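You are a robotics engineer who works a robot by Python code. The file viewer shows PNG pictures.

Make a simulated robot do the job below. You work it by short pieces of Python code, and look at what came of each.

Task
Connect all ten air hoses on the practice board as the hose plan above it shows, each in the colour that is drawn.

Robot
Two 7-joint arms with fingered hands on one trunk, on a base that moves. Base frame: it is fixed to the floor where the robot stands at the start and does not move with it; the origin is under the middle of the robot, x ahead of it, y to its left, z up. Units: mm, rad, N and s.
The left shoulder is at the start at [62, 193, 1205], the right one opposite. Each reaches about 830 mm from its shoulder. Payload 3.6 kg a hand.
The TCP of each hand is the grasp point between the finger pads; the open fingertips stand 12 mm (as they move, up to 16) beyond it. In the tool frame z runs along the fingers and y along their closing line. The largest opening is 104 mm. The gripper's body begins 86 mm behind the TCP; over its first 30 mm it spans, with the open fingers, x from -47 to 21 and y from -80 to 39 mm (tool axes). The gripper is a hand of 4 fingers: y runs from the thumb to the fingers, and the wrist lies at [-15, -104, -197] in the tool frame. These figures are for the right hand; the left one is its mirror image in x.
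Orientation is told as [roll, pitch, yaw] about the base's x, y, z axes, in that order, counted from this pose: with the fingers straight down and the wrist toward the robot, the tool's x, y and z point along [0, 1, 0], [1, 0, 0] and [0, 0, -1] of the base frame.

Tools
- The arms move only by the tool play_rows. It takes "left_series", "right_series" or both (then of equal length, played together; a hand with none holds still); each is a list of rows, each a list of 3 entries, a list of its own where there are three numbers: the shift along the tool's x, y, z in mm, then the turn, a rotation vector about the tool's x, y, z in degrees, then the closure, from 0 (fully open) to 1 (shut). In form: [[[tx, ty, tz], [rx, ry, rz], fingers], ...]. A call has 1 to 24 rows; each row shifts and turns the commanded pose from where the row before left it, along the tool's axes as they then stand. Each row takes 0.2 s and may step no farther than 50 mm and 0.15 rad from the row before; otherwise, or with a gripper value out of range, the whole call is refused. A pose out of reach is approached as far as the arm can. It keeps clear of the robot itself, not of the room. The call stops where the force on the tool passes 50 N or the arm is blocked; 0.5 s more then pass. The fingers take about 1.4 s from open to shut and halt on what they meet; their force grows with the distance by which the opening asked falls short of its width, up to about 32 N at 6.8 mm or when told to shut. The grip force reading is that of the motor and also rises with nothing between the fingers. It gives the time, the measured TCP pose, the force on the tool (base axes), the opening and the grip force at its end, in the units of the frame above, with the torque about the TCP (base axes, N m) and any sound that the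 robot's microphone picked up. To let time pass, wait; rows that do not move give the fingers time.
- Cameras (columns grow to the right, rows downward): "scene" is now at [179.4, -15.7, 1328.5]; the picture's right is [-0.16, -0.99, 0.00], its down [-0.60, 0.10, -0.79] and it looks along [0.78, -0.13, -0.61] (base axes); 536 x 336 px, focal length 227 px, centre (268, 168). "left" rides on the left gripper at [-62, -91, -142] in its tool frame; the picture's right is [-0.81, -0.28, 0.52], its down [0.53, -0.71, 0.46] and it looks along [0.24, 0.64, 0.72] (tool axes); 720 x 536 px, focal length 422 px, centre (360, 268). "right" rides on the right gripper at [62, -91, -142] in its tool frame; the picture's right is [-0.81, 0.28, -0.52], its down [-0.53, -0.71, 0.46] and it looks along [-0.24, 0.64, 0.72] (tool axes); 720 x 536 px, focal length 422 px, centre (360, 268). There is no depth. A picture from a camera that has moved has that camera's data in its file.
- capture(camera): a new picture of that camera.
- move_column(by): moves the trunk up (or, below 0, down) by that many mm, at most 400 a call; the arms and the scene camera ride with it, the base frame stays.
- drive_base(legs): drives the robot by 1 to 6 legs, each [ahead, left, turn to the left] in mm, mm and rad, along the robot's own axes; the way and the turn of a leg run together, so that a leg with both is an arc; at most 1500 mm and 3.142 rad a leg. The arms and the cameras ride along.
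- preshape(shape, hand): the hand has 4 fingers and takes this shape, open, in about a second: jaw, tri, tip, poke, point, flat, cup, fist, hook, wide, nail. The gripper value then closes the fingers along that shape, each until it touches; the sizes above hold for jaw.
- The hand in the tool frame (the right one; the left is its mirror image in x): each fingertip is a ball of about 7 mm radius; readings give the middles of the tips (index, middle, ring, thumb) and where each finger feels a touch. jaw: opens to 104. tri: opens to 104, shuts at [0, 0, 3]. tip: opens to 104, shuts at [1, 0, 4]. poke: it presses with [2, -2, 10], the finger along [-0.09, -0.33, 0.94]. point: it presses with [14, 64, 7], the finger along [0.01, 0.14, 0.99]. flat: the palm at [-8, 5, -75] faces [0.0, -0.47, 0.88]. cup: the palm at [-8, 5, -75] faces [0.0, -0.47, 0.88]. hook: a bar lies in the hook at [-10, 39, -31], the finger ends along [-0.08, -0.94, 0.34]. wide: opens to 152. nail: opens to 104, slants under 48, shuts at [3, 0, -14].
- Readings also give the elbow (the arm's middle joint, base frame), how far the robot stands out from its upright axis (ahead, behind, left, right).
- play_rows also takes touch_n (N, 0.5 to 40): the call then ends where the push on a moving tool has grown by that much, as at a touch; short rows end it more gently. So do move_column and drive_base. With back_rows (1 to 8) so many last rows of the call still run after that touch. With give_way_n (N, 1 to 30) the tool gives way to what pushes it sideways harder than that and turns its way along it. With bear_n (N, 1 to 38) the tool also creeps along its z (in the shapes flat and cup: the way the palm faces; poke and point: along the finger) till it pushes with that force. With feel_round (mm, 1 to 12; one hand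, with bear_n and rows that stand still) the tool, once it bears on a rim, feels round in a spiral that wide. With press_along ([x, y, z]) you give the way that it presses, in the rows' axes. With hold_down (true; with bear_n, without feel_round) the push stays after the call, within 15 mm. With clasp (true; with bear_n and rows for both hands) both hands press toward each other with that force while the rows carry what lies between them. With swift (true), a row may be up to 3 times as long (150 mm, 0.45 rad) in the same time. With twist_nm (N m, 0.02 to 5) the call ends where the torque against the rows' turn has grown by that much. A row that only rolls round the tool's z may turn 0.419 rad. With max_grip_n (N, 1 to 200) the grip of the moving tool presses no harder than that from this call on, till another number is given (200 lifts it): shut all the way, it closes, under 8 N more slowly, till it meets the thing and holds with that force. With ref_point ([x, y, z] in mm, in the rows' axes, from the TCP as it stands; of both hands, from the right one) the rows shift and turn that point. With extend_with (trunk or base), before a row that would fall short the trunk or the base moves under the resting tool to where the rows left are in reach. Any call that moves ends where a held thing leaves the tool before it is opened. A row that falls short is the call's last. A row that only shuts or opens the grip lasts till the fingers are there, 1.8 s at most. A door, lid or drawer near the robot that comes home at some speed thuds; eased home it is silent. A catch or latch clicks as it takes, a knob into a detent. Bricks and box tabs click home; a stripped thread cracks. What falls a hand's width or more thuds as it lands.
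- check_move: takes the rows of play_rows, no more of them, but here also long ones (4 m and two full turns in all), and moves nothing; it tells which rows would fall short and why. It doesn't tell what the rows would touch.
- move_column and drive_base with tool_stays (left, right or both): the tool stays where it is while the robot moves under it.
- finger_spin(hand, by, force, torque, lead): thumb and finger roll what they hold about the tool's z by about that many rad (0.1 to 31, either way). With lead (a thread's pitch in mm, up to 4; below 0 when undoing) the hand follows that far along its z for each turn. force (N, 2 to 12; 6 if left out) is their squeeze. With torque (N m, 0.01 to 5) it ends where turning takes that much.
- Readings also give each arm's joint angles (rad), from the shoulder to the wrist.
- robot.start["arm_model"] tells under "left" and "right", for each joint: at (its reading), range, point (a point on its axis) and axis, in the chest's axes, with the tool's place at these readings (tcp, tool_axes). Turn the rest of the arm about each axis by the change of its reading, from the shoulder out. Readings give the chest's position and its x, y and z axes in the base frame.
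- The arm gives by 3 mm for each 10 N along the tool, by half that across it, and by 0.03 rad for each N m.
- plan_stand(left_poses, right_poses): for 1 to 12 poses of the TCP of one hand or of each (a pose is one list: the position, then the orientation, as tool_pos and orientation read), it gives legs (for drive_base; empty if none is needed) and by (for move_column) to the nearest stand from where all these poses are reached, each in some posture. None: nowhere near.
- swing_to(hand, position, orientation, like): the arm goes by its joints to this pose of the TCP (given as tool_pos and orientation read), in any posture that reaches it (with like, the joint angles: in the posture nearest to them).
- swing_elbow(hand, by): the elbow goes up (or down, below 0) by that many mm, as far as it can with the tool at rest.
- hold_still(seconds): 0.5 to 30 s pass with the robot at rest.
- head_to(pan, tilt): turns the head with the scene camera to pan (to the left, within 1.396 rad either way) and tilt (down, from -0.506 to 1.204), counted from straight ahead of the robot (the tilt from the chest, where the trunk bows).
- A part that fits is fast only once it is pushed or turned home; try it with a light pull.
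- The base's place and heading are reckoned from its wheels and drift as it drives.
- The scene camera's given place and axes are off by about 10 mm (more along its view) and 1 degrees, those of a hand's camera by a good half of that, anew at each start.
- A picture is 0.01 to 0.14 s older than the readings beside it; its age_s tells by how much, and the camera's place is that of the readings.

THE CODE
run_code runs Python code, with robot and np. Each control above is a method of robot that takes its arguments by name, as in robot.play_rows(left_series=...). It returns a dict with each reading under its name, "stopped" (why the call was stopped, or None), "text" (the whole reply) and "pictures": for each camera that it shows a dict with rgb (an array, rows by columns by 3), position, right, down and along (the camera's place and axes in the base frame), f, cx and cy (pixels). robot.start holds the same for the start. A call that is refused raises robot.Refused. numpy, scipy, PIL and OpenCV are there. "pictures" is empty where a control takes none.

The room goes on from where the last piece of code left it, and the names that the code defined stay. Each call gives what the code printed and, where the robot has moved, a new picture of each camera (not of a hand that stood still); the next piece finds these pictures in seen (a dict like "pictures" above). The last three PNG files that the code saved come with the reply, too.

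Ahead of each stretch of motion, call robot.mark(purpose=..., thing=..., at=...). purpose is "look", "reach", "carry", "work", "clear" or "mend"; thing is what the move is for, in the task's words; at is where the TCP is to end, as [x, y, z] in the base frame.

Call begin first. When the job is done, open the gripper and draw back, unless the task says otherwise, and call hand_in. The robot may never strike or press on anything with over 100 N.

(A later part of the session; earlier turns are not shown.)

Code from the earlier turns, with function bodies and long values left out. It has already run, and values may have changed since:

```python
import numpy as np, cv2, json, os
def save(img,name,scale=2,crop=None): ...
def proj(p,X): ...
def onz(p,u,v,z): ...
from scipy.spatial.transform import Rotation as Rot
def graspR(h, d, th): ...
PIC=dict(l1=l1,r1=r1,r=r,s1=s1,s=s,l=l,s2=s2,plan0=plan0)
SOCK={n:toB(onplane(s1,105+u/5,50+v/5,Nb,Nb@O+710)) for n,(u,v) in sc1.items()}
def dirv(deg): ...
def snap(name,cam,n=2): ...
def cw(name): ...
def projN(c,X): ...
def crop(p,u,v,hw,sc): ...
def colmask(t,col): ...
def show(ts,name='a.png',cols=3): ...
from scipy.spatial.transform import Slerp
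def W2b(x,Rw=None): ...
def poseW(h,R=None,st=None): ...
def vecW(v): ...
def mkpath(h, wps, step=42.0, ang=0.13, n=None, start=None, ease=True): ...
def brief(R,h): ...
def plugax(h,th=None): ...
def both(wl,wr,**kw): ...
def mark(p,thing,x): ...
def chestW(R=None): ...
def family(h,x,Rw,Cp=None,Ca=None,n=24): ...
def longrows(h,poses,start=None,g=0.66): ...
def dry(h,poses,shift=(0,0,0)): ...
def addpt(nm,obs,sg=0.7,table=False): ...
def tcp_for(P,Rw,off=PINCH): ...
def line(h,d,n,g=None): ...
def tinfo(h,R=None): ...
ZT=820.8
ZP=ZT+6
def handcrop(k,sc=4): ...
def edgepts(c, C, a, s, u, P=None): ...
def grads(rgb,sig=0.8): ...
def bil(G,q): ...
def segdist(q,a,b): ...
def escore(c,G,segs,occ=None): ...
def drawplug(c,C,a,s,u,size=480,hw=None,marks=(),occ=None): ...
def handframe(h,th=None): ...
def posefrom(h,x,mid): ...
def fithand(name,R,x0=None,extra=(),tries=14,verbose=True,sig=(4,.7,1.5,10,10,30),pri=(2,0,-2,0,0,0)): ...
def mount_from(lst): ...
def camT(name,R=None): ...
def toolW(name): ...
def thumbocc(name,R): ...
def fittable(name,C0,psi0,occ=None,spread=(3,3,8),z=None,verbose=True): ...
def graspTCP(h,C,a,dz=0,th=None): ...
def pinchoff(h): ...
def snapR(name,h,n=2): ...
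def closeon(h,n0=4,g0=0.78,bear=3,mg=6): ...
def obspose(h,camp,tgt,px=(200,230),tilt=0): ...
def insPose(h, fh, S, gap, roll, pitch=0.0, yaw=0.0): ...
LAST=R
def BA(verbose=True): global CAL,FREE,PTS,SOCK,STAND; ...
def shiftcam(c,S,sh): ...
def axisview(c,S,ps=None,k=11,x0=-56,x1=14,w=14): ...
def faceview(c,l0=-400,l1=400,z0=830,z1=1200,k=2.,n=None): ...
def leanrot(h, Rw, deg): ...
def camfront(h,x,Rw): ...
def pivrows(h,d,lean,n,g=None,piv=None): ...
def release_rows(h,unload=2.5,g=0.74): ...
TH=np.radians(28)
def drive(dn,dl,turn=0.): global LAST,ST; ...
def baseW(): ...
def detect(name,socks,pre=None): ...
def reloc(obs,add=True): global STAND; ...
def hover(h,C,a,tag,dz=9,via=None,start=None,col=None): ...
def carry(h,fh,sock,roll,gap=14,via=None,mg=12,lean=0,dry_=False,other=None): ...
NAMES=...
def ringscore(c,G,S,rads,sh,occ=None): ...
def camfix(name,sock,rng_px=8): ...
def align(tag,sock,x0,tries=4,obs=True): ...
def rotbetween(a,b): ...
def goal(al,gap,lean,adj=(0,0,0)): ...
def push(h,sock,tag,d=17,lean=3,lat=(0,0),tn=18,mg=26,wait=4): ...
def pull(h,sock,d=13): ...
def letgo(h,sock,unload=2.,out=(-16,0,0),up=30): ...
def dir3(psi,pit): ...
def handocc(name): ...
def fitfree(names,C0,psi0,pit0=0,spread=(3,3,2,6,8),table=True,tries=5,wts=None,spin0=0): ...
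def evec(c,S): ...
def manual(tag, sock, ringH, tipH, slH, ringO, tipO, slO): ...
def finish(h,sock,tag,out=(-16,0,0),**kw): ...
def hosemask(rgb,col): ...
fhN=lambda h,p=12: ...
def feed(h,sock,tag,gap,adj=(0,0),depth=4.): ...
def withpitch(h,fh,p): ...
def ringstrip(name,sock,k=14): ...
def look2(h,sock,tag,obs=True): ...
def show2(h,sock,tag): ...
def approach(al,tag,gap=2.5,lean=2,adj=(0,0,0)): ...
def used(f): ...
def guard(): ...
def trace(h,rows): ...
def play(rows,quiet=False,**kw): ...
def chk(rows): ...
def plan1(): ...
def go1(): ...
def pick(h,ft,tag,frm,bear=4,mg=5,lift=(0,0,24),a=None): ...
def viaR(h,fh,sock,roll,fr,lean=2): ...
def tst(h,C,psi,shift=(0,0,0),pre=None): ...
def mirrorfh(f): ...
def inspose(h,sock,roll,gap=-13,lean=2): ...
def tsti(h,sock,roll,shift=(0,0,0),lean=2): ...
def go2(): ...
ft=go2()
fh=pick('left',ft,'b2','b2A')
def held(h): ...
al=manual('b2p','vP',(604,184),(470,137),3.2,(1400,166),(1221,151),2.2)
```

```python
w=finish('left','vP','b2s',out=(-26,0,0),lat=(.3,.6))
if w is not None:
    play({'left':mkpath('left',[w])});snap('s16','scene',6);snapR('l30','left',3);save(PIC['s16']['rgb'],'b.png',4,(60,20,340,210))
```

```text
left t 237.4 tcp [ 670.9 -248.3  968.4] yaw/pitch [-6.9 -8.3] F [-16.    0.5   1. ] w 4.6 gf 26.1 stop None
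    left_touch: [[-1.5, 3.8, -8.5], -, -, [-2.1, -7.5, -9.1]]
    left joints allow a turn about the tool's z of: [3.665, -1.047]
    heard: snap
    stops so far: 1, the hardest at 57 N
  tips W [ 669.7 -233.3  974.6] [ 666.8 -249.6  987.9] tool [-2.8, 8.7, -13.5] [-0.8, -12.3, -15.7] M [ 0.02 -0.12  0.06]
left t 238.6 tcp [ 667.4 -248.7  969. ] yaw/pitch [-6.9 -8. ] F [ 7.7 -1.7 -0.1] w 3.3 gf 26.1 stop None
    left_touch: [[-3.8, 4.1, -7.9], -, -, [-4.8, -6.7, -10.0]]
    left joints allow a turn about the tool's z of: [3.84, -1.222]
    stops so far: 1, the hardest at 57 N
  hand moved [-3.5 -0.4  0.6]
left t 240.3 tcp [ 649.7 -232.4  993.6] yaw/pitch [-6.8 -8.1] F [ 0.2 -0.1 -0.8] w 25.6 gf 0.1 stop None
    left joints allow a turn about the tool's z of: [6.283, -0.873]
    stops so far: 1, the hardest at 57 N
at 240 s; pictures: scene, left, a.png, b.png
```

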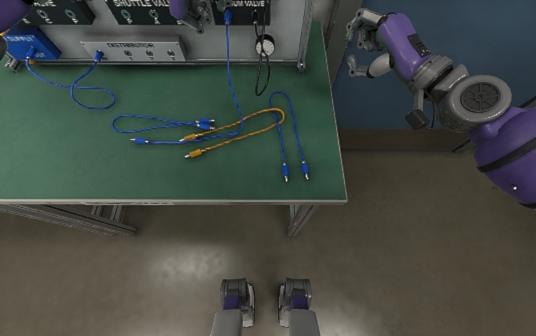

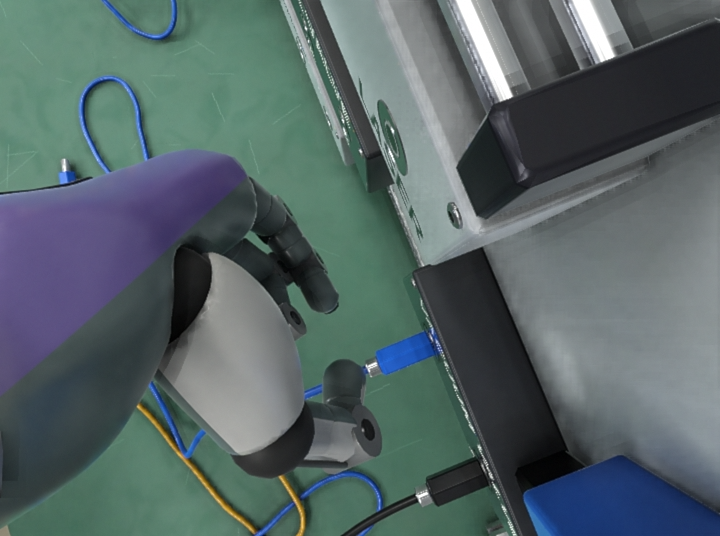

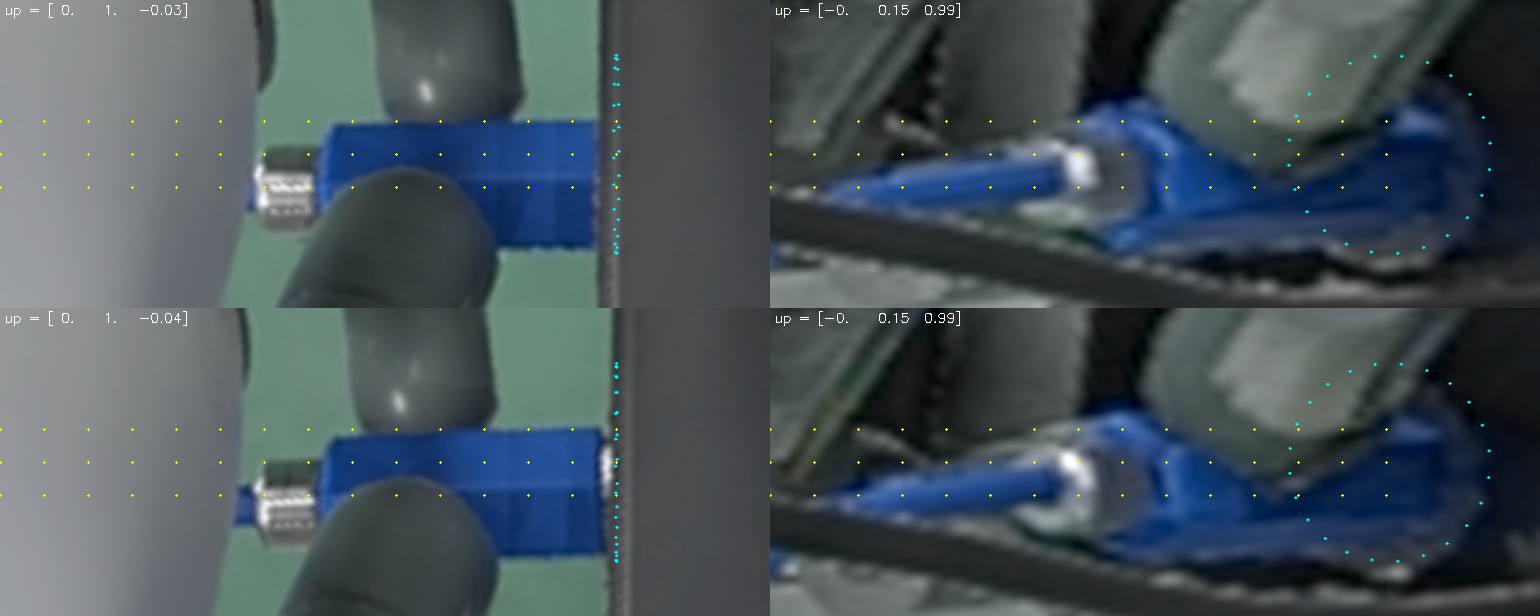

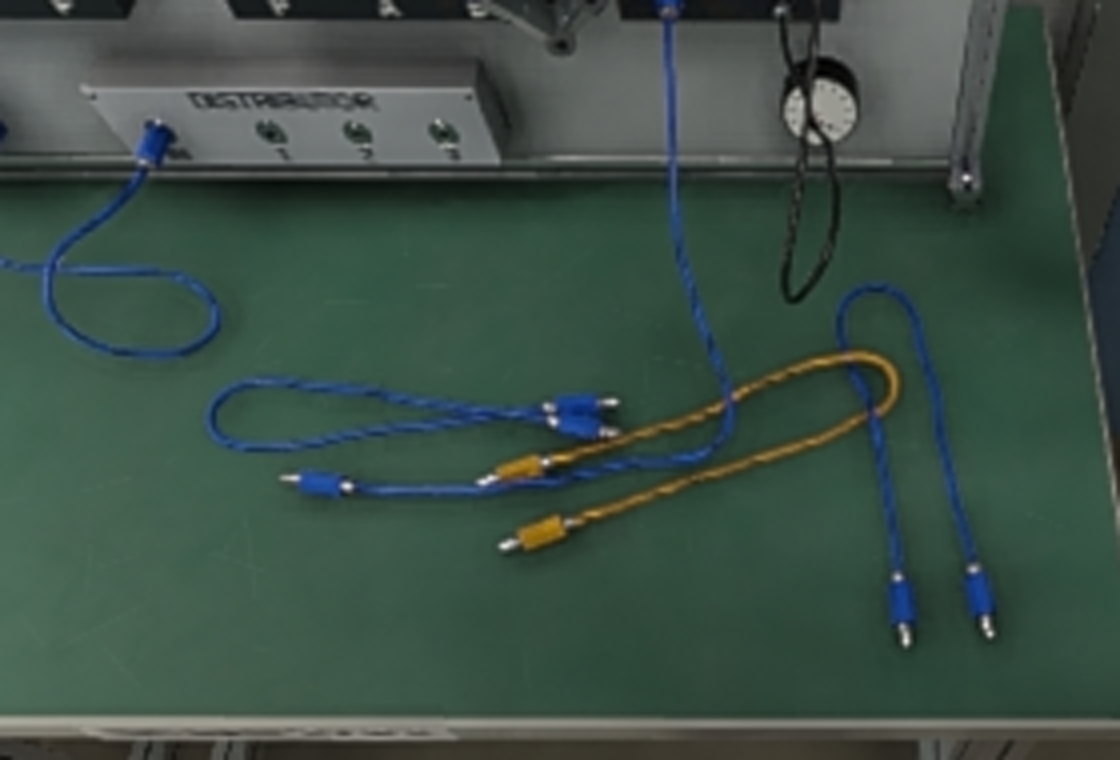

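```python
c=cw('b2A');print(onz(c,507,113,ZP),onz(c,524,126,ZP))
fa=fittable('b2A',onz(c,507,113,ZP),-85);fb=fittable('b2A',onz(c,524,126,ZP),-103)
show([crop(c,510,125,60,8)[240:720,240:720]*0+cv2.resize(crop(c,510,125,60,8),(480,480)),fa['img'],fb['img']])
for f_ in (fa,fb): print('tip',f_['C']+f_['a']*25.25,'front',f_['C']+f_['a']*12.25)
for sh in ((30,300,0),(0,300,0)):
    tsti('left','fP',35,sh);tsti('right','d1',23,sh);tsti('right','d2',7,sh);tsti('right','d2',35,sh,lean=11);tsti('right','d3',-10,sh);tsti('right','d3',71,sh)
```

```text
[ 523.14 -177.56  826.8 ] [ 504.53 -180.45  826.8 ]
b2A plug [ 519.  -172.8  826.8] psi -89.1 spin 9 score [-287, -285, -285, -285, -285]
b2A plug [ 503.1 -179.   826.8] psi -111.3 spin -6 score [-466, -463, -463, -463, -463]
tip [ 519.35 -198.    826.8 ] front [ 519.15 -185.    826.8 ]
tip [ 493.96 -202.5   826.8 ] front [ 498.68 -190.38  826.8 ]
left fP 35 (30, 300, 0) (np.float64(709.0), array([ 107., 1169.])) wrist [ 604.  117. 1182.] every row is in reach
right d1 23 (30, 300, 0) (np.float64(709.0), array([  61., 1069.])) wrist [ 604.   54. 1084.] right hand would fall short: row 2 (row 2: the arm would meet the other arm; short by 33.0 mm and 0.0 rad; the last pose is in reach with the trunk moved by 50.
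right d2 7 (30, 300, 0) (np.float64(709.0), array([  56., 1053.])) wrist [ 604.   53. 1070.] right hand would fall short: row 1, 2 (row 1: the arm would meet the robot's body; short by 11.0 mm and 0.122 rad; the last pose is in reach with the trunk move
right d2 35 (30, 300, 0) (np.float64(683.9), array([ -32., 1069.])) wrist [ 577.  -34. 1071.] every row is in reach
right d3 -10 (30, 300, 0) (np.float64(709.0), array([  47., 1022.])) wrist [ 604.   49. 1039.] every row is in reach
right d3 71 (30, 300, 0) (np.float64(709.0), array([-198., 1031.])) wrist [ 604. -215. 1036.] every row is in reach
left fP 35 (0, 300, 0) (np.float64(709.0), array([ 107., 1169.])) wrist [ 604.  117. 1182.] every row is in reach
right d1 23 (0, 300, 0) (np.float64(709.0), array([  61., 1069.])) wrist [ 604.   54. 1084.] right hand would fall short: row 2 (row 2: the arm would meet the other arm; short by 66.0 mm and 0.0 rad; the last pose is in reach with the trunk moved by -15
right d2 7 (0, 300, 0) (np.float64(709.0), array([  56., 1053.])) wrist [ 604.   53. 1070.] right hand would fall short: row 2 (row 2: the arm would meet the other arm; short by 57.0 mm and 0.0 rad; the last pose is in reach with the trunk moved by -15
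right d2 35 (0, 300, 0) (np.float64(683.9), array([ -32., 1069.])) wrist [ 577.  -34. 1071.] every row is in reach
right d3 -10 (0, 300, 0) (np.float64(709.0), array([  47., 1022.])) wrist [ 604.   49. 1039.] right hand would fall short: row 2 (row 2: the arm would meet the other arm; short by 23.0 mm and 0.0 rad; the last pose is in reach with the trunk moved by -15
right d3 71 (0, 300, 0) (np.float64(709.0), array([-198., 1031.])) wrist [ 604. -215. 1036.] every row is in reach
at 240 s; pictures: scene, a.png
```

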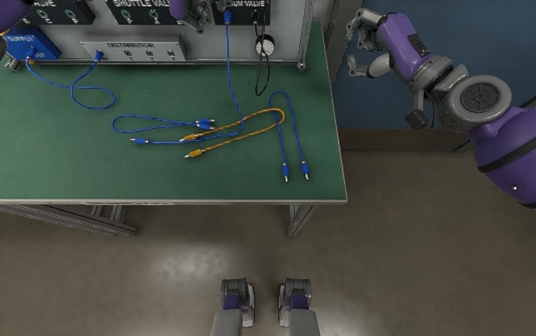

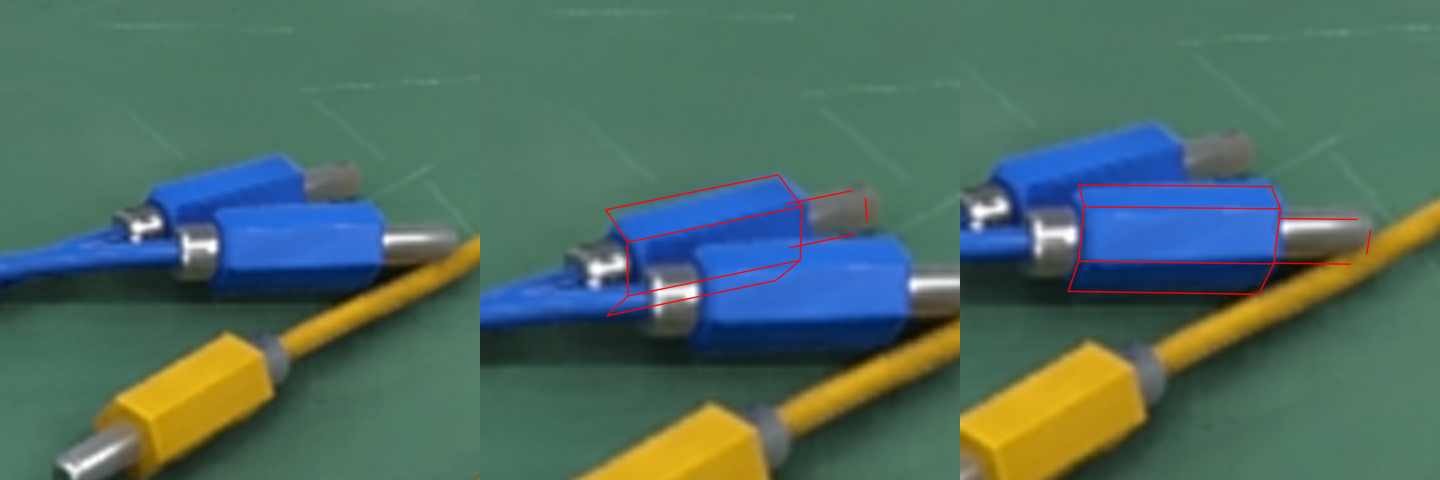

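```python
def go3():
    h='left';Rg=graspR(h,dirv(-90),TH);tb=np.array([0,-42,2.]);xg=np.array([507.5,-196,ZT+28])-Rg@tb;p,Q=poseW(h)
    Qm=Slerp([0,1],Rot.from_matrix([Q,Rg]))([.2,.9]).as_matrix()
    rows={h:mkpath(h,[((595,-190,1000),Qm[0],.7),(xg+[5,12,45],Qm[1],.33),(xg,Rg,.33)],step=36)}
    if 'every row' not in chk(rows): return
    mark('mend','part the two touching plugs of a blue hose',xg+[52,8,-19])
    R=play(rows);tinfo(h);print(R[h+'_fingertips']);snapR('b3N',h,4)
go3()
c=cw('b3N');fa=fittable('b3N',fa['C'],-87,handocc('b3N'));fb=fittable('b3N',fb['C'],-108,handocc('b3N'))
u_,v_=proj(c,[507.5,-190,ZP]);show([cv2.resize(crop(c,u_,v_,80,4),(480,480)),fa['img'],fb['img']])
```

```text
check: every row is in reach
left fingertips at the last pose, as now bent (base frame): [[627.0, -333.0, 862.0], [627.0, -298.0, 888.0], [638.0, -282.0, 888.0], [598.0, -304.0, 864.0]]
  left ends at [ 550. -195.  851.] max n tcp 637 cam 664 min z 851
left t 243.6 tcp [ 549.6 -195.2  849.2] yaw/pitch [-90.3   0.1] F [-0.  -0.8  0.5] w 70.2 gf 0.0 stop None
    left joints allow a turn about the tool's z of: [0.349, -2.443]
    stops so far: 1, the hardest at 57 N
  tips W [ 590.9 -195.6  847.2] [ 507.  -196.1  846.9] tool [0.8, 41.3, 2.0] [0.0, -42.6, 2.4] M [0.01 0.01 0.02]
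[[0.8, 41.3, 2.0], [8.1, -3.5, -47.4], [24.4, -6.4, -55.1], [0.0, -42.6, 2.4]]
b3N plug [ 512.3 -173.5  826.8] psi -94.1 spin -1 score [-161, -160, -159, -143, -111]
b3N plug [ 498.9 -177.2  826.8] psi -102.2 spin -8 score [-396, -396, -396, -396, -396]
at 244 s; pictures: scene, left, a.png
```

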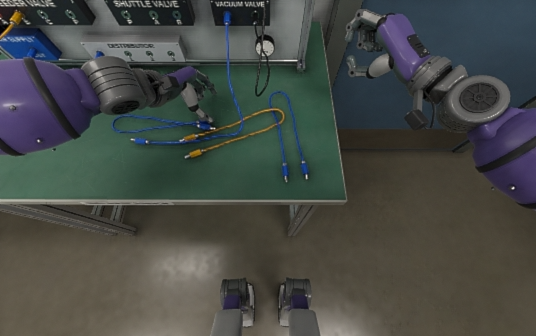

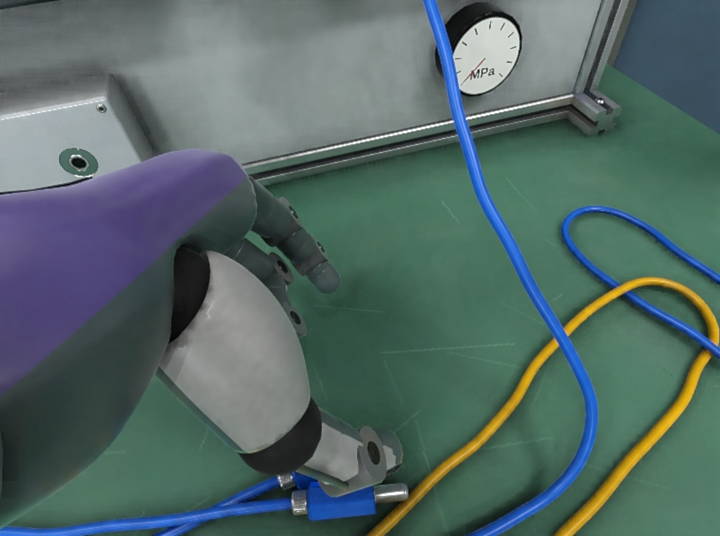

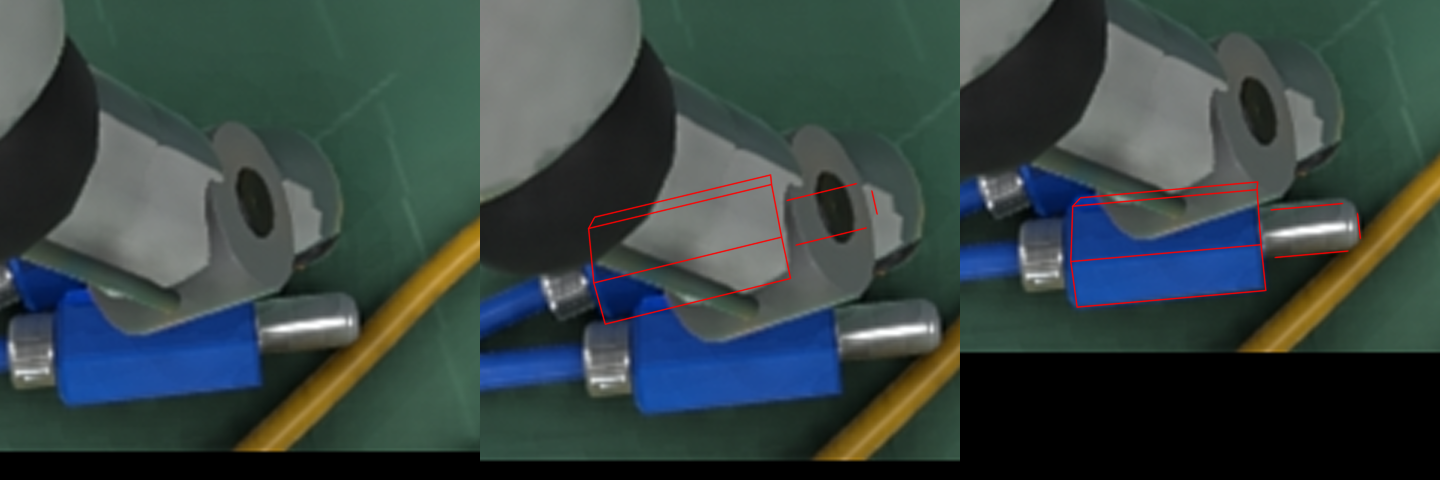

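```python
h='left';R=play({h:line(h,[-2,-.5,-17.2],4)},touch_n=2.5);tinfo(h);snapR('b3M',h,2)
if R['stopped'] is None:
    p_,Q_=poseW(h);R=play({h:mkpath(h,[(p_+[25,3,0],Q_,.33),(p_+[50,11,0],Q_,.33)],step=9)});tinfo(h)
snapR('b3O',h,3);snap('s17','scene',6)
c=cw('b3M');u_,v_=proj(c,[507.5,-190,ZP]);show([crop(c,u_,v_,80,4),crop(cw('s17'),200,115,40,8)])
```

```text
left t 244.9 tcp [ 548.1 -194.5  831.6] yaw/pitch [-90.   0.] F [ 0.1 -0.5  1.2] w 70.2 gf 0.2 stop None
    left_touch: [-, -, -, [6.9, -46.2, 7.6]]
    left joints allow a turn about the tool's z of: [6.283, -2.618]
    stops so far: 1, the hardest at 57 N
  tips W [ 589.1 -195.4  830.2] [ 506.  -194.   828.2] tool [-0.1, 41.0, 1.8] [1.9, -42.1, 2.7] M [0.   0.03 0.01]
left t 246.9 tcp [ 597.6 -184.5  831.9] yaw/pitch [-90.2   0. ] F [-1.   0.   0.3] w 70.2 gf 0.0 stop None
    left joints allow a turn about the tool's z of: [0.175, -2.443]
    stops so far: 1, the hardest at 57 N
  tips W [ 638.6 -185.6  830.5] [ 554.6 -186.4  830.6] tool [-0.1, 41.0, 1.8] [-1.2, -43.0, 2.0] M [-0.02 -0.01 -0.01]
at 247 s; pictures: scene, left, a.png
```

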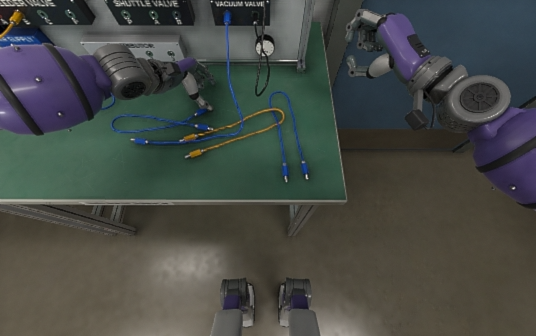

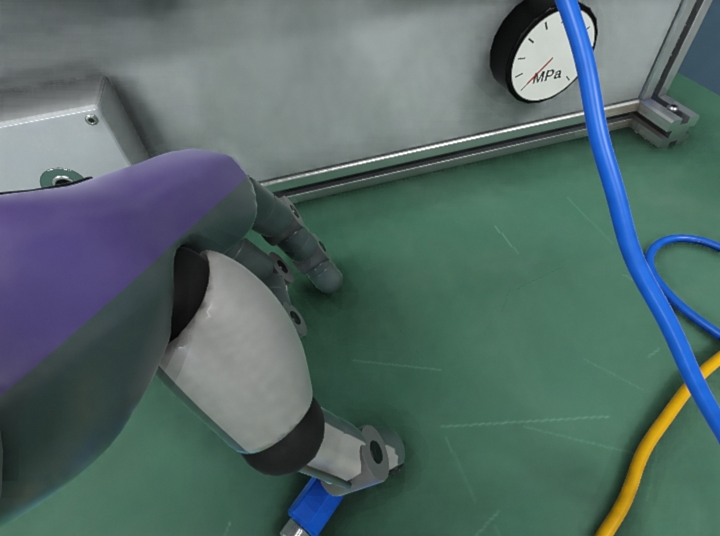

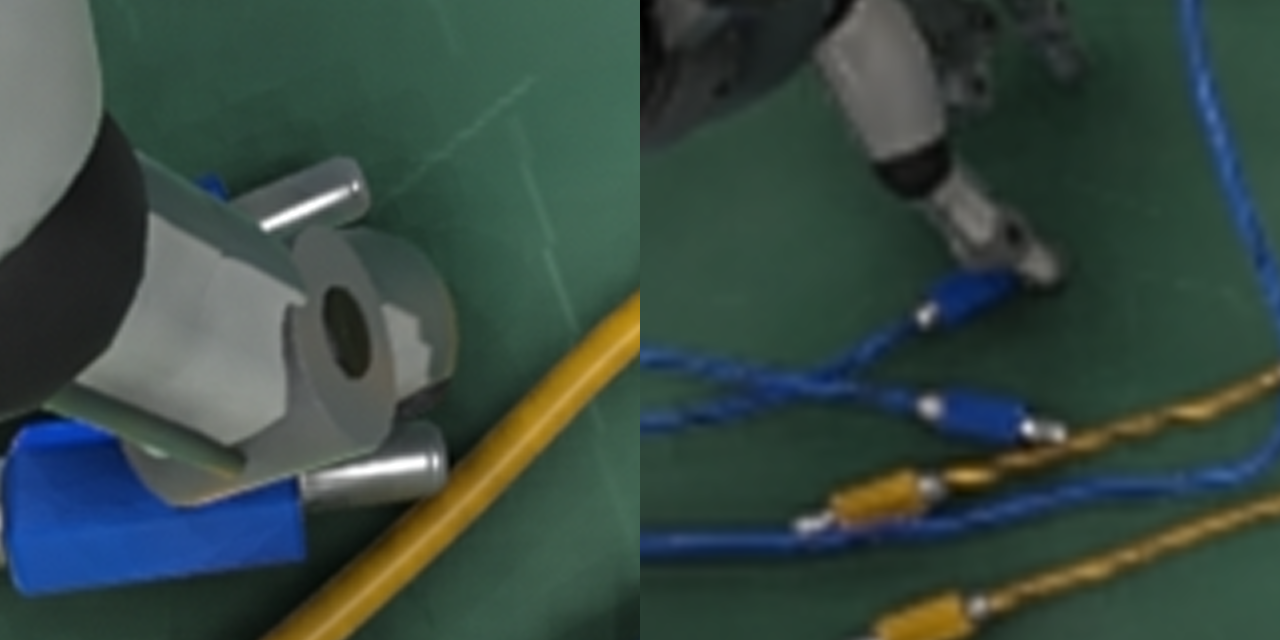

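```python
c=cw('s17');C1=onz(c,200-40+(970-640)/8,115-40+292/8,ZP);print(C1,onz(cw('b3O'),318,505,ZP))
ft2=fittable('b3O',onz(cw('b3O'),318,505,ZP),-58,handocc('b3O'))
def go4():
    h='left';p,Q=poseW(h);mark('reach','plug of a blue hose',ft2['C'])
    return hover(h,ft2['C'],ft2['a'],'b3A',via=[(p+[-4,0,24],Q,.36)])
if abs(ft2['psi']+58)<14: ft=go4()
else: show([ft2['img']])
```

```text
[ 547.24 -162.04  826.8 ] [ 544.15 -158.66  826.8 ]
b3O plug [ 547.  -160.9  826.8] psi -52.7 spin -1 score [-314, -314, -304, -228, -190]
check: every row is in reach
left fingertips at the last pose, as now bent (base frame): [[673.0, -299.0, 823.0], [632.0, -264.0, 863.0], [631.0, -246.0, 861.0], [590.0, -292.0, 823.0]]
  left ends at [ 547. -159.  824.] max n tcp 595 cam 508 min z 824
left t 248.9 tcp [ 546.7 -157.6  825. ] yaw/pitch [-52.7   0. ] F [-0.7  0.3 -0.1] w 24.5 gf 2.0 stop None
    left joints allow a turn about the tool's z of: [6.109, -1.745]
    stops so far: 1, the hardest at 57 N
b3A plug [ 548.1 -162.8  826.8] psi -53.6 spin 4 score [-644, -644, -644, -644, -644]
at 249 s; pictures: scene, left, a.png
```

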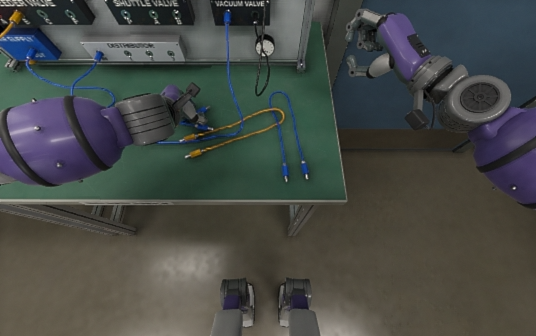

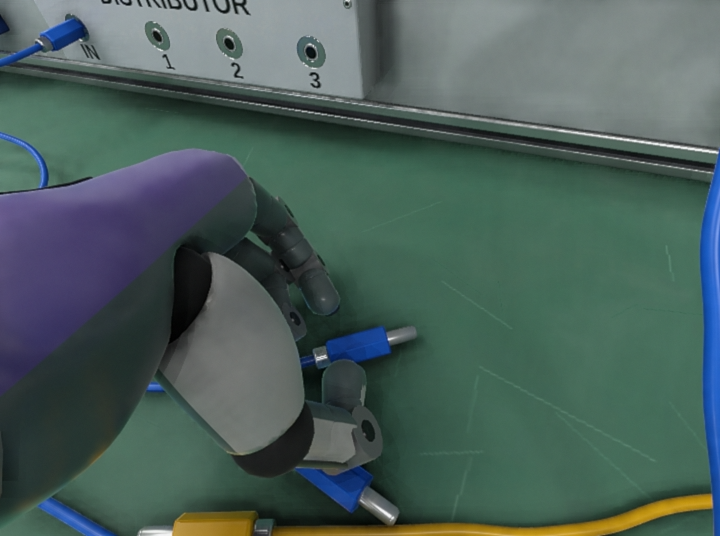

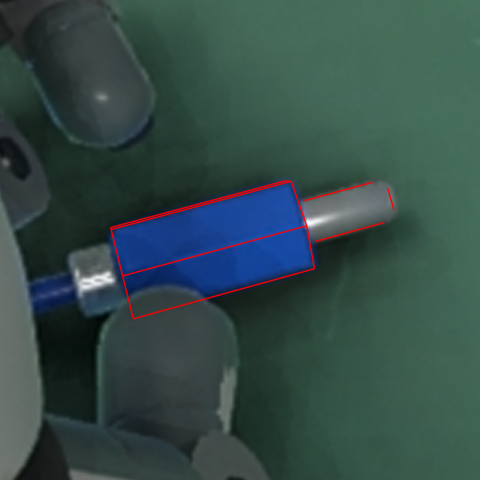

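```python
fh=pick('left',ft,'b3','b3A');print(poseW('right'),baseW())
```

```text
left t 251.6 tcp [ 546.3 -162.3  814. ] yaw/pitch [-53.5   0.2] F [0.9 0.7 5.4] w 10.9 gf 2.4 stop None
    left_touch: [[0.8, 11.3, -9.5], -, -, [0.0, -13.1, -9.5]]
    left joints allow a turn about the tool's z of: [6.109, -1.745]
    stops so far: 1, the hardest at 57 N
  tips W [ 552.4 -153.   827.8] [ 532.1 -165.9  829. ] tool [-3.2, 10.4, -14.0] [-2.2, -13.6, -15.8] M [ 0.02  0.03 -0.04]
left t 252.9 tcp [ 546.  -161.1  835.2] yaw/pitch [-53.3  -0. ] F [-0.6  0.1 -0.7] w 7.8 gf 3.2 stop None
    left_touch: [[-0.7, 4.3, -9.8], -, -, [-3.9, -6.6, -9.6]]
    left joints allow a turn about the tool's z of: [6.109, -1.745]
    stops so far: 1, the hardest at 57 N
  tips W [ 550.7 -151.6  848.7] [ 533.3 -164.6  849.3] tool [-2.1, 9.4, -14.2] [-2.4, -12.3, -14.6] M [0.   0.   0.03]
along,left,up,yaw,pitch,spin [ 4.9 -0.5 -2.9 -1.9 -4.3  5.1]
along,left,up,yaw,pitch,spin [ 5.4 -0.5 -3.5 -1.6  8.7  4. ]
(array([ 560.32, -477.06,  989.7 ]), array([[-0.57,  0.61,  0.55],
       [ 0.78,  0.2 ,  0.59],
       [ 0.25,  0.76, -0.59]])) [  31.1 -324.    -0.2]
at 253 s; pictures: scene, left, a.png
```

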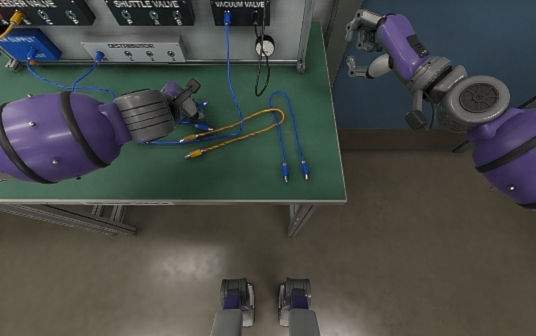

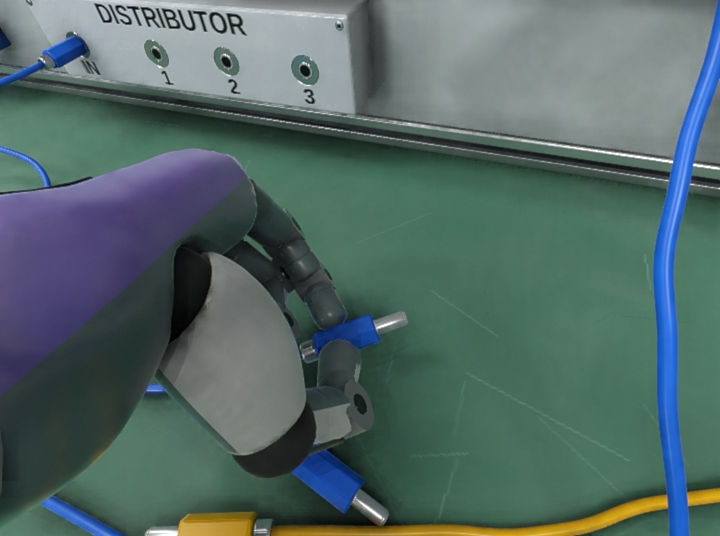

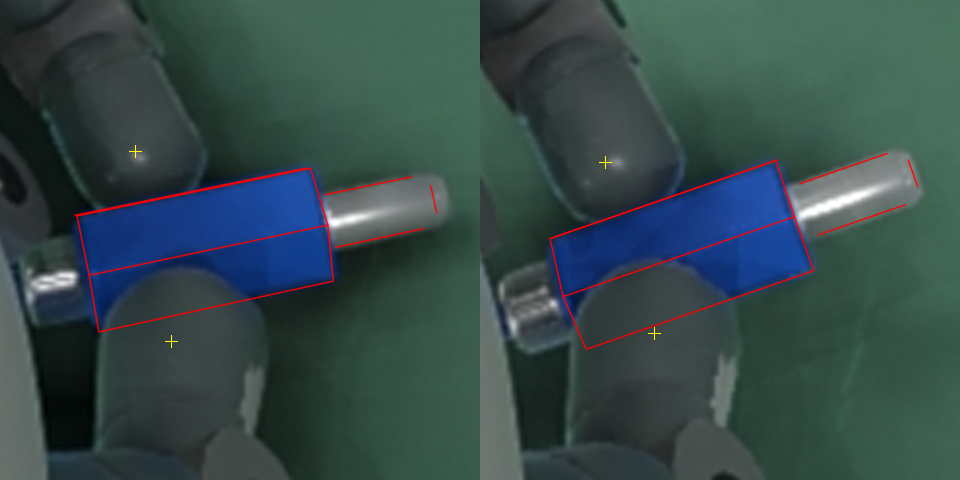

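```python
f13=withpitch('left',fh,15)
def go5():
    Qs=viaR('left',f13,'fP',35,[.75]);pr,Qr=poseW('right')
    rows=both([((560,-195,1005),Qs[0],1.)],[((495,-480,1140),Qr,None)],step=32,ang=.11)
    if 'every row' not in chk(rows): return
    mark('carry','hose plug to '+NAMES['fP'],SOCK['fP']-[16,0,10])
    play(rows,max_grip_n=8)
    if not held('left'): return
    drive(25,330);snap('s18','scene',4);snapR('l31','left',2);snapR('r17','right',3)
go5();print(poseW('left')[0],poseW('right')[0],LAST['left_grip_width'])
```

```text
check: every row is in reach
left fingertips at the last pose, as now bent (base frame): [[628.0, -321.0, 1013.0], [617.0, -297.0, 1048.0], [606.0, -282.0, 1051.0], [611.0, -331.0, 1025.0]]
right fingertips at the last pose, as now bent (base frame): [[376.0, -496.0, 1162.0], [336.0, -503.0, 1163.0], [325.0, -518.0, 1161.0], [353.0, -486.0, 1135.0]]
  left ends at [ 560. -195. 1005.] max n tcp 560 cam 578 min z 846
  right ends at [ 495. -480. 1140.] max n tcp 556 cam 384 min z 999
left t 256.0 tcp [ 559.9 -196.5 1005.5] yaw/pitch [-18.2  -5.4] F [-0.  -1.  -0.7] w 7.1 gf 3.4 stop None
    left_touch: [[-2.8, 3.7, -9.6], -, -, [-3.3, -6.4, -11.1]]
    left joints allow a turn about the tool's z of: [1.92, -0.524]
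    right joints allow a turn about the tool's z of: [0.175, 0.0]
    stops so far: 1, the hardest at 57 N
right t 256.0 tcp [ 495.8 -478.5 1138.6] yaw/pitch [104.5  -3.2] F [-0.9 -0.4  0.6] w 21.3 gf 0.1 stop None
    left joints allow a turn about the tool's z of: [1.92, -0.524]
    right joints allow a turn about the tool's z of: [0.175, 0.0]
    stops so far: 1, the hardest at 57 N
drive None [59.1  9.9 -0.2]
[ 587.74  137.21 1006.8 ] [ 524.69 -145.39 1138.6 ] 7.0
at 260 s; pictures: scene, right, left
```

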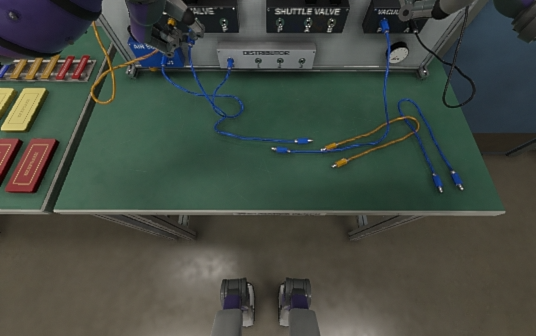

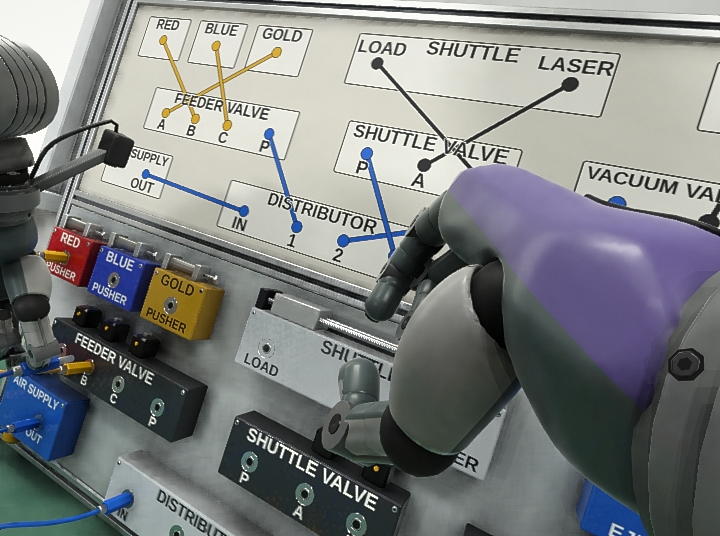

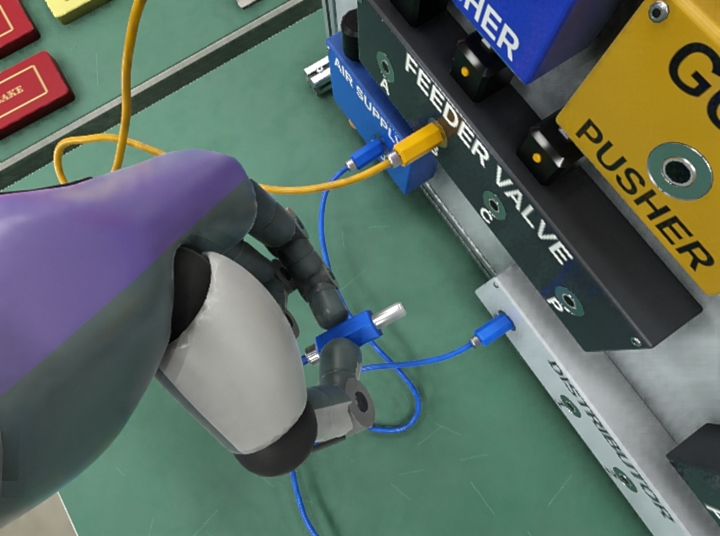

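```python
reloc(detect('l31',['fA','fC','fP','GOLD','d1','d2'])+detect('r17',['BLUE','GOLD','LOAD','fC','fP','sP','sA']))
show([crop(cw('l31'),355,125,40,6),crop(cw('r17'),35,430,40,6)])
print(poseW('left')[0],poseW('right')[0]);print(LAST['right_joint angles'])
```

```text
stand [-0.8  2.2 -1.8] base [55.8  4.9  0.6] resid mm [('fA', 0.6), ('fC', 0.9), ('fP', 1.0), ('GOLD', 0.8), ('d1', 1.3), ('d2', 1.8), ('BLUE', 1.7), ('GOLD', 1.4), ('LOAD', 1.2), ('fC', 1.4), ('fP', 1.3), ('sP', 1.2), ('sA', 1.0)]
[ 582.84  138.96 1006.8 ] [ 523.43 -144.41 1138.6 ]
[1.073, 1.557, -0.773, 2.416, -0.407, -0.229, 2.135]
at 260 s; pictures: b.png, a.png
```

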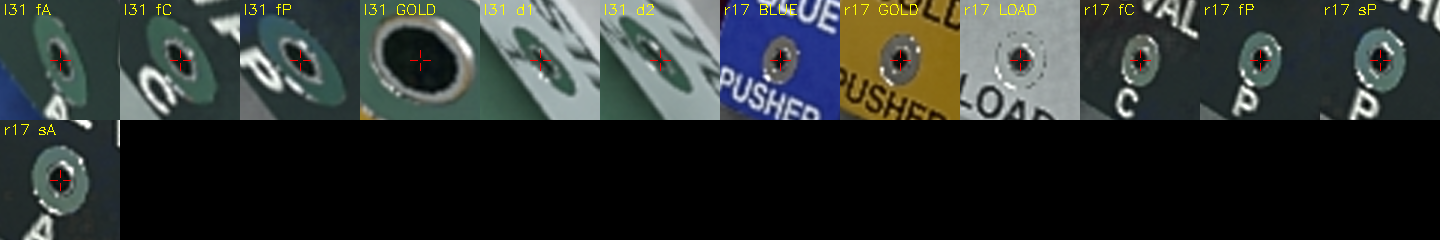

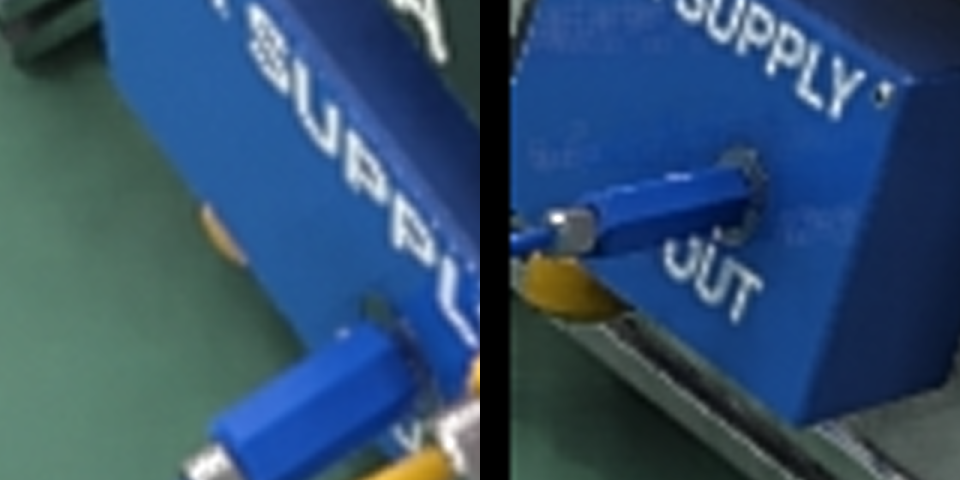

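```python
xo,Ro=obspose('right',np.array([440,-135,1012.]),SOCK['fP'],tilt=15);print(xo)
R=carry('left',f13,'fP',35,lean=2,mg=8,other=[(xo,Ro,None)])
if R is not None: show2('left','fP','b3p')
```

```text
[606.34 -80.39 971.53]
cam front at home (np.float64(711.1), array([ 106., 1169.]))
check: every row is in reach
left fingertips at the last pose, as now bent (base frame): [[889.0, -169.0, 975.0], [880.0, -146.0, 1013.0], [867.0, -134.0, 1016.0], [876.0, -181.0, 988.0]]
right fingertips at the last pose, as now bent (base frame): [[731.0, -284.0, 995.0], [691.0, -291.0, 999.0], [680.0, -306.0, 997.0], [707.0, -274.0, 969.0]]
  left ends at [644.  95. 970.] max n tcp 644 cam 685 min z 967
  right ends at [606. -80. 972.] max n tcp 606 cam 436 min z 972
left t 261.8 tcp [643.6  93.7 968.5] yaw/pitch [ -7.  -11.1] F [-0.9 -0.1  0.1] w 7.0 gf 4.2 stop None
    left_touch: [[-1.5, 4.1, -10.4], -, -, [-3.0, -7.8, -10.3]]
    left joints allow a turn about the tool's z of: [6.283, -0.698]
    right joints allow a turn about the tool's z of: [2.618, -4.887]
    stops so far: 1, the hardest at 57 N
right t 261.8 tcp [605.5 -79.3 972. ] yaw/pitch [105.4  -4.7] F [-0.  -0.3  0.7] w 21.3 gf 0.0 stop None
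    left joints allow a turn about the tool's z of: [6.283, -0.698]
    right joints allow a turn about the tool's z of: [2.618, -4.887]
    stops so far: 1, the hardest at 57 N
  tips W [643.5 110.3 974.5] [642.6  93.7 988. ] tool [-3.8, 10.1, -13.9] [-3.0, -11.2, -15.7] M [-0.   -0.01  0.01]
[1.56, 0.44, -0.979, 1.545, 0.939, -1.831, 2.574]
at 262 s; pictures: scene, right, left, c.png
```

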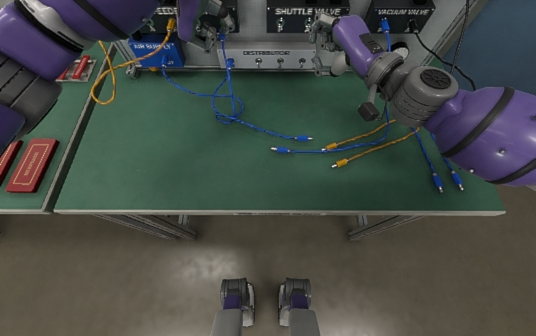

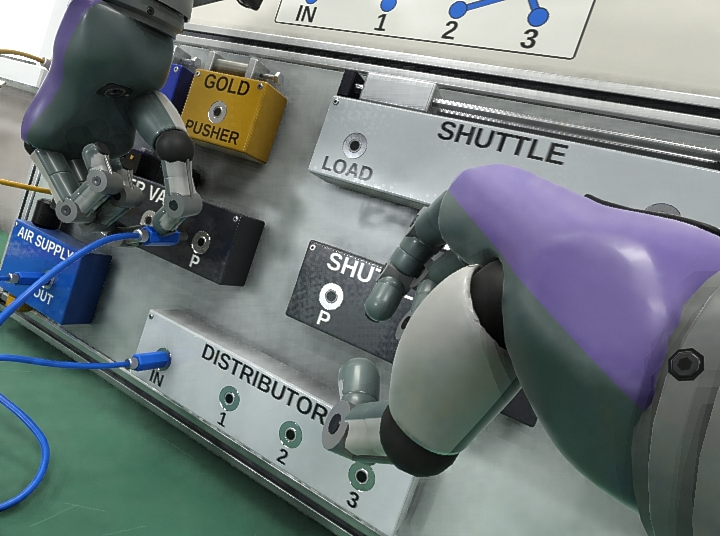

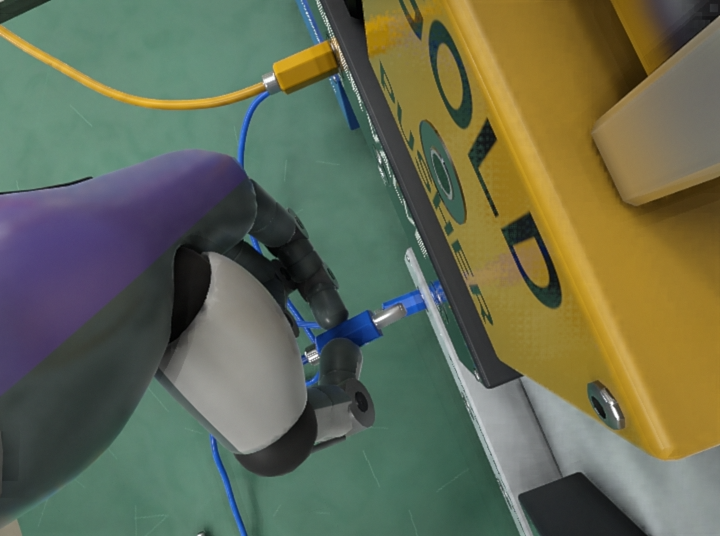

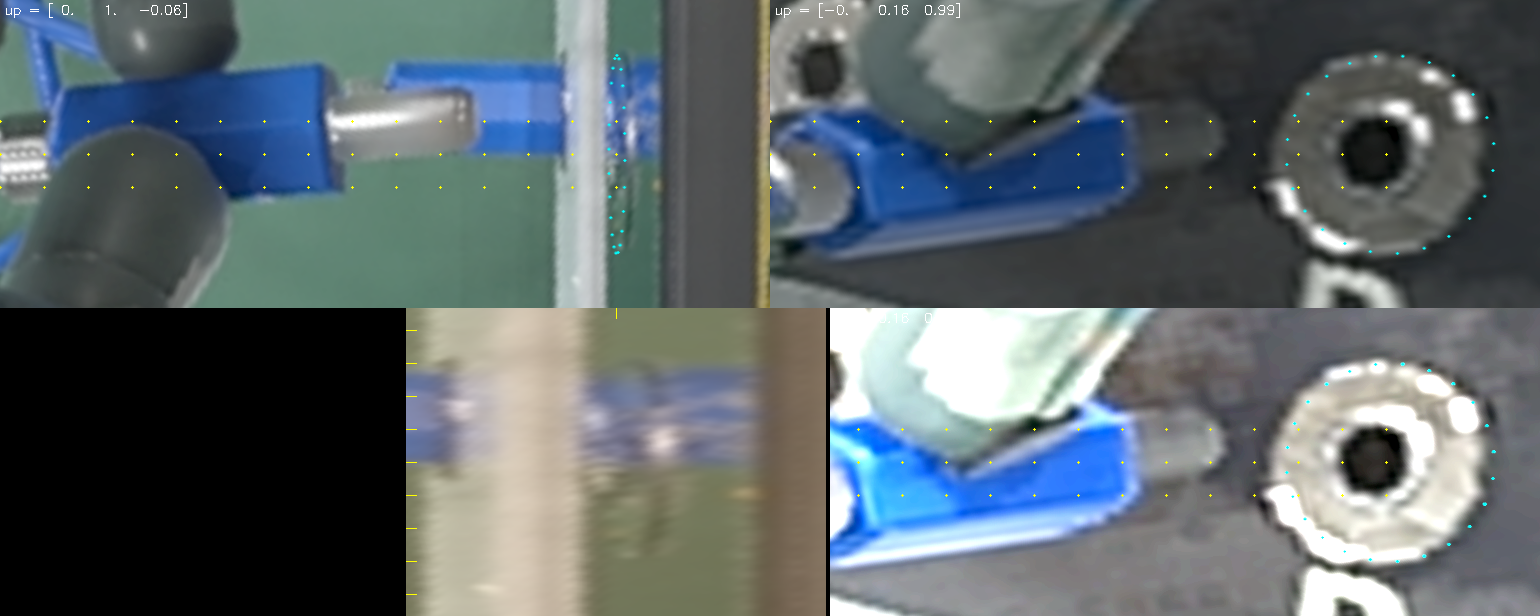

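```python
al=manual('b3p','fP',(625,154),(478,119),4.5,(1376,152),(1200,135),4.6)
approach(al,'b3q',lean=3)
```

```text
tip-S [-13.4   3.2   1.1] gap by observer 16.0 yaw,pitch [4.7 3.9] in hand yaw,pitch [ 0.8 18.9]
cam front at home (np.float64(716.3), array([ 105., 1165.]))
check: every row is in reach
left fingertips at the last pose, as now bent (base frame): [[896.0, -178.0, 975.0], [888.0, -155.0, 1013.0], [876.0, -143.0, 1016.0], [883.0, -190.0, 988.0]]
  left ends at [654.  92. 968.] max n tcp 654 cam 702 min z 968
left t 262.7 tcp [654.7  92.8 968.1] yaw/pitch [-10.1 -12.4] F [ 0.2  0.7 -0.9] w 7.0 gf 4.0 stop None
    left_touch: [[-2.6, 4.0, -9.8], -, -, [-2.1, -7.6, -9.7]]
    left joints allow a turn about the tool's z of: [2.094, -0.873]
    stops so far: 1, the hardest at 57 N
[1.587, 0.414, -0.983, 1.456, 0.955, -1.812, 2.478]
at 263 s; pictures: scene, left, c.png
```

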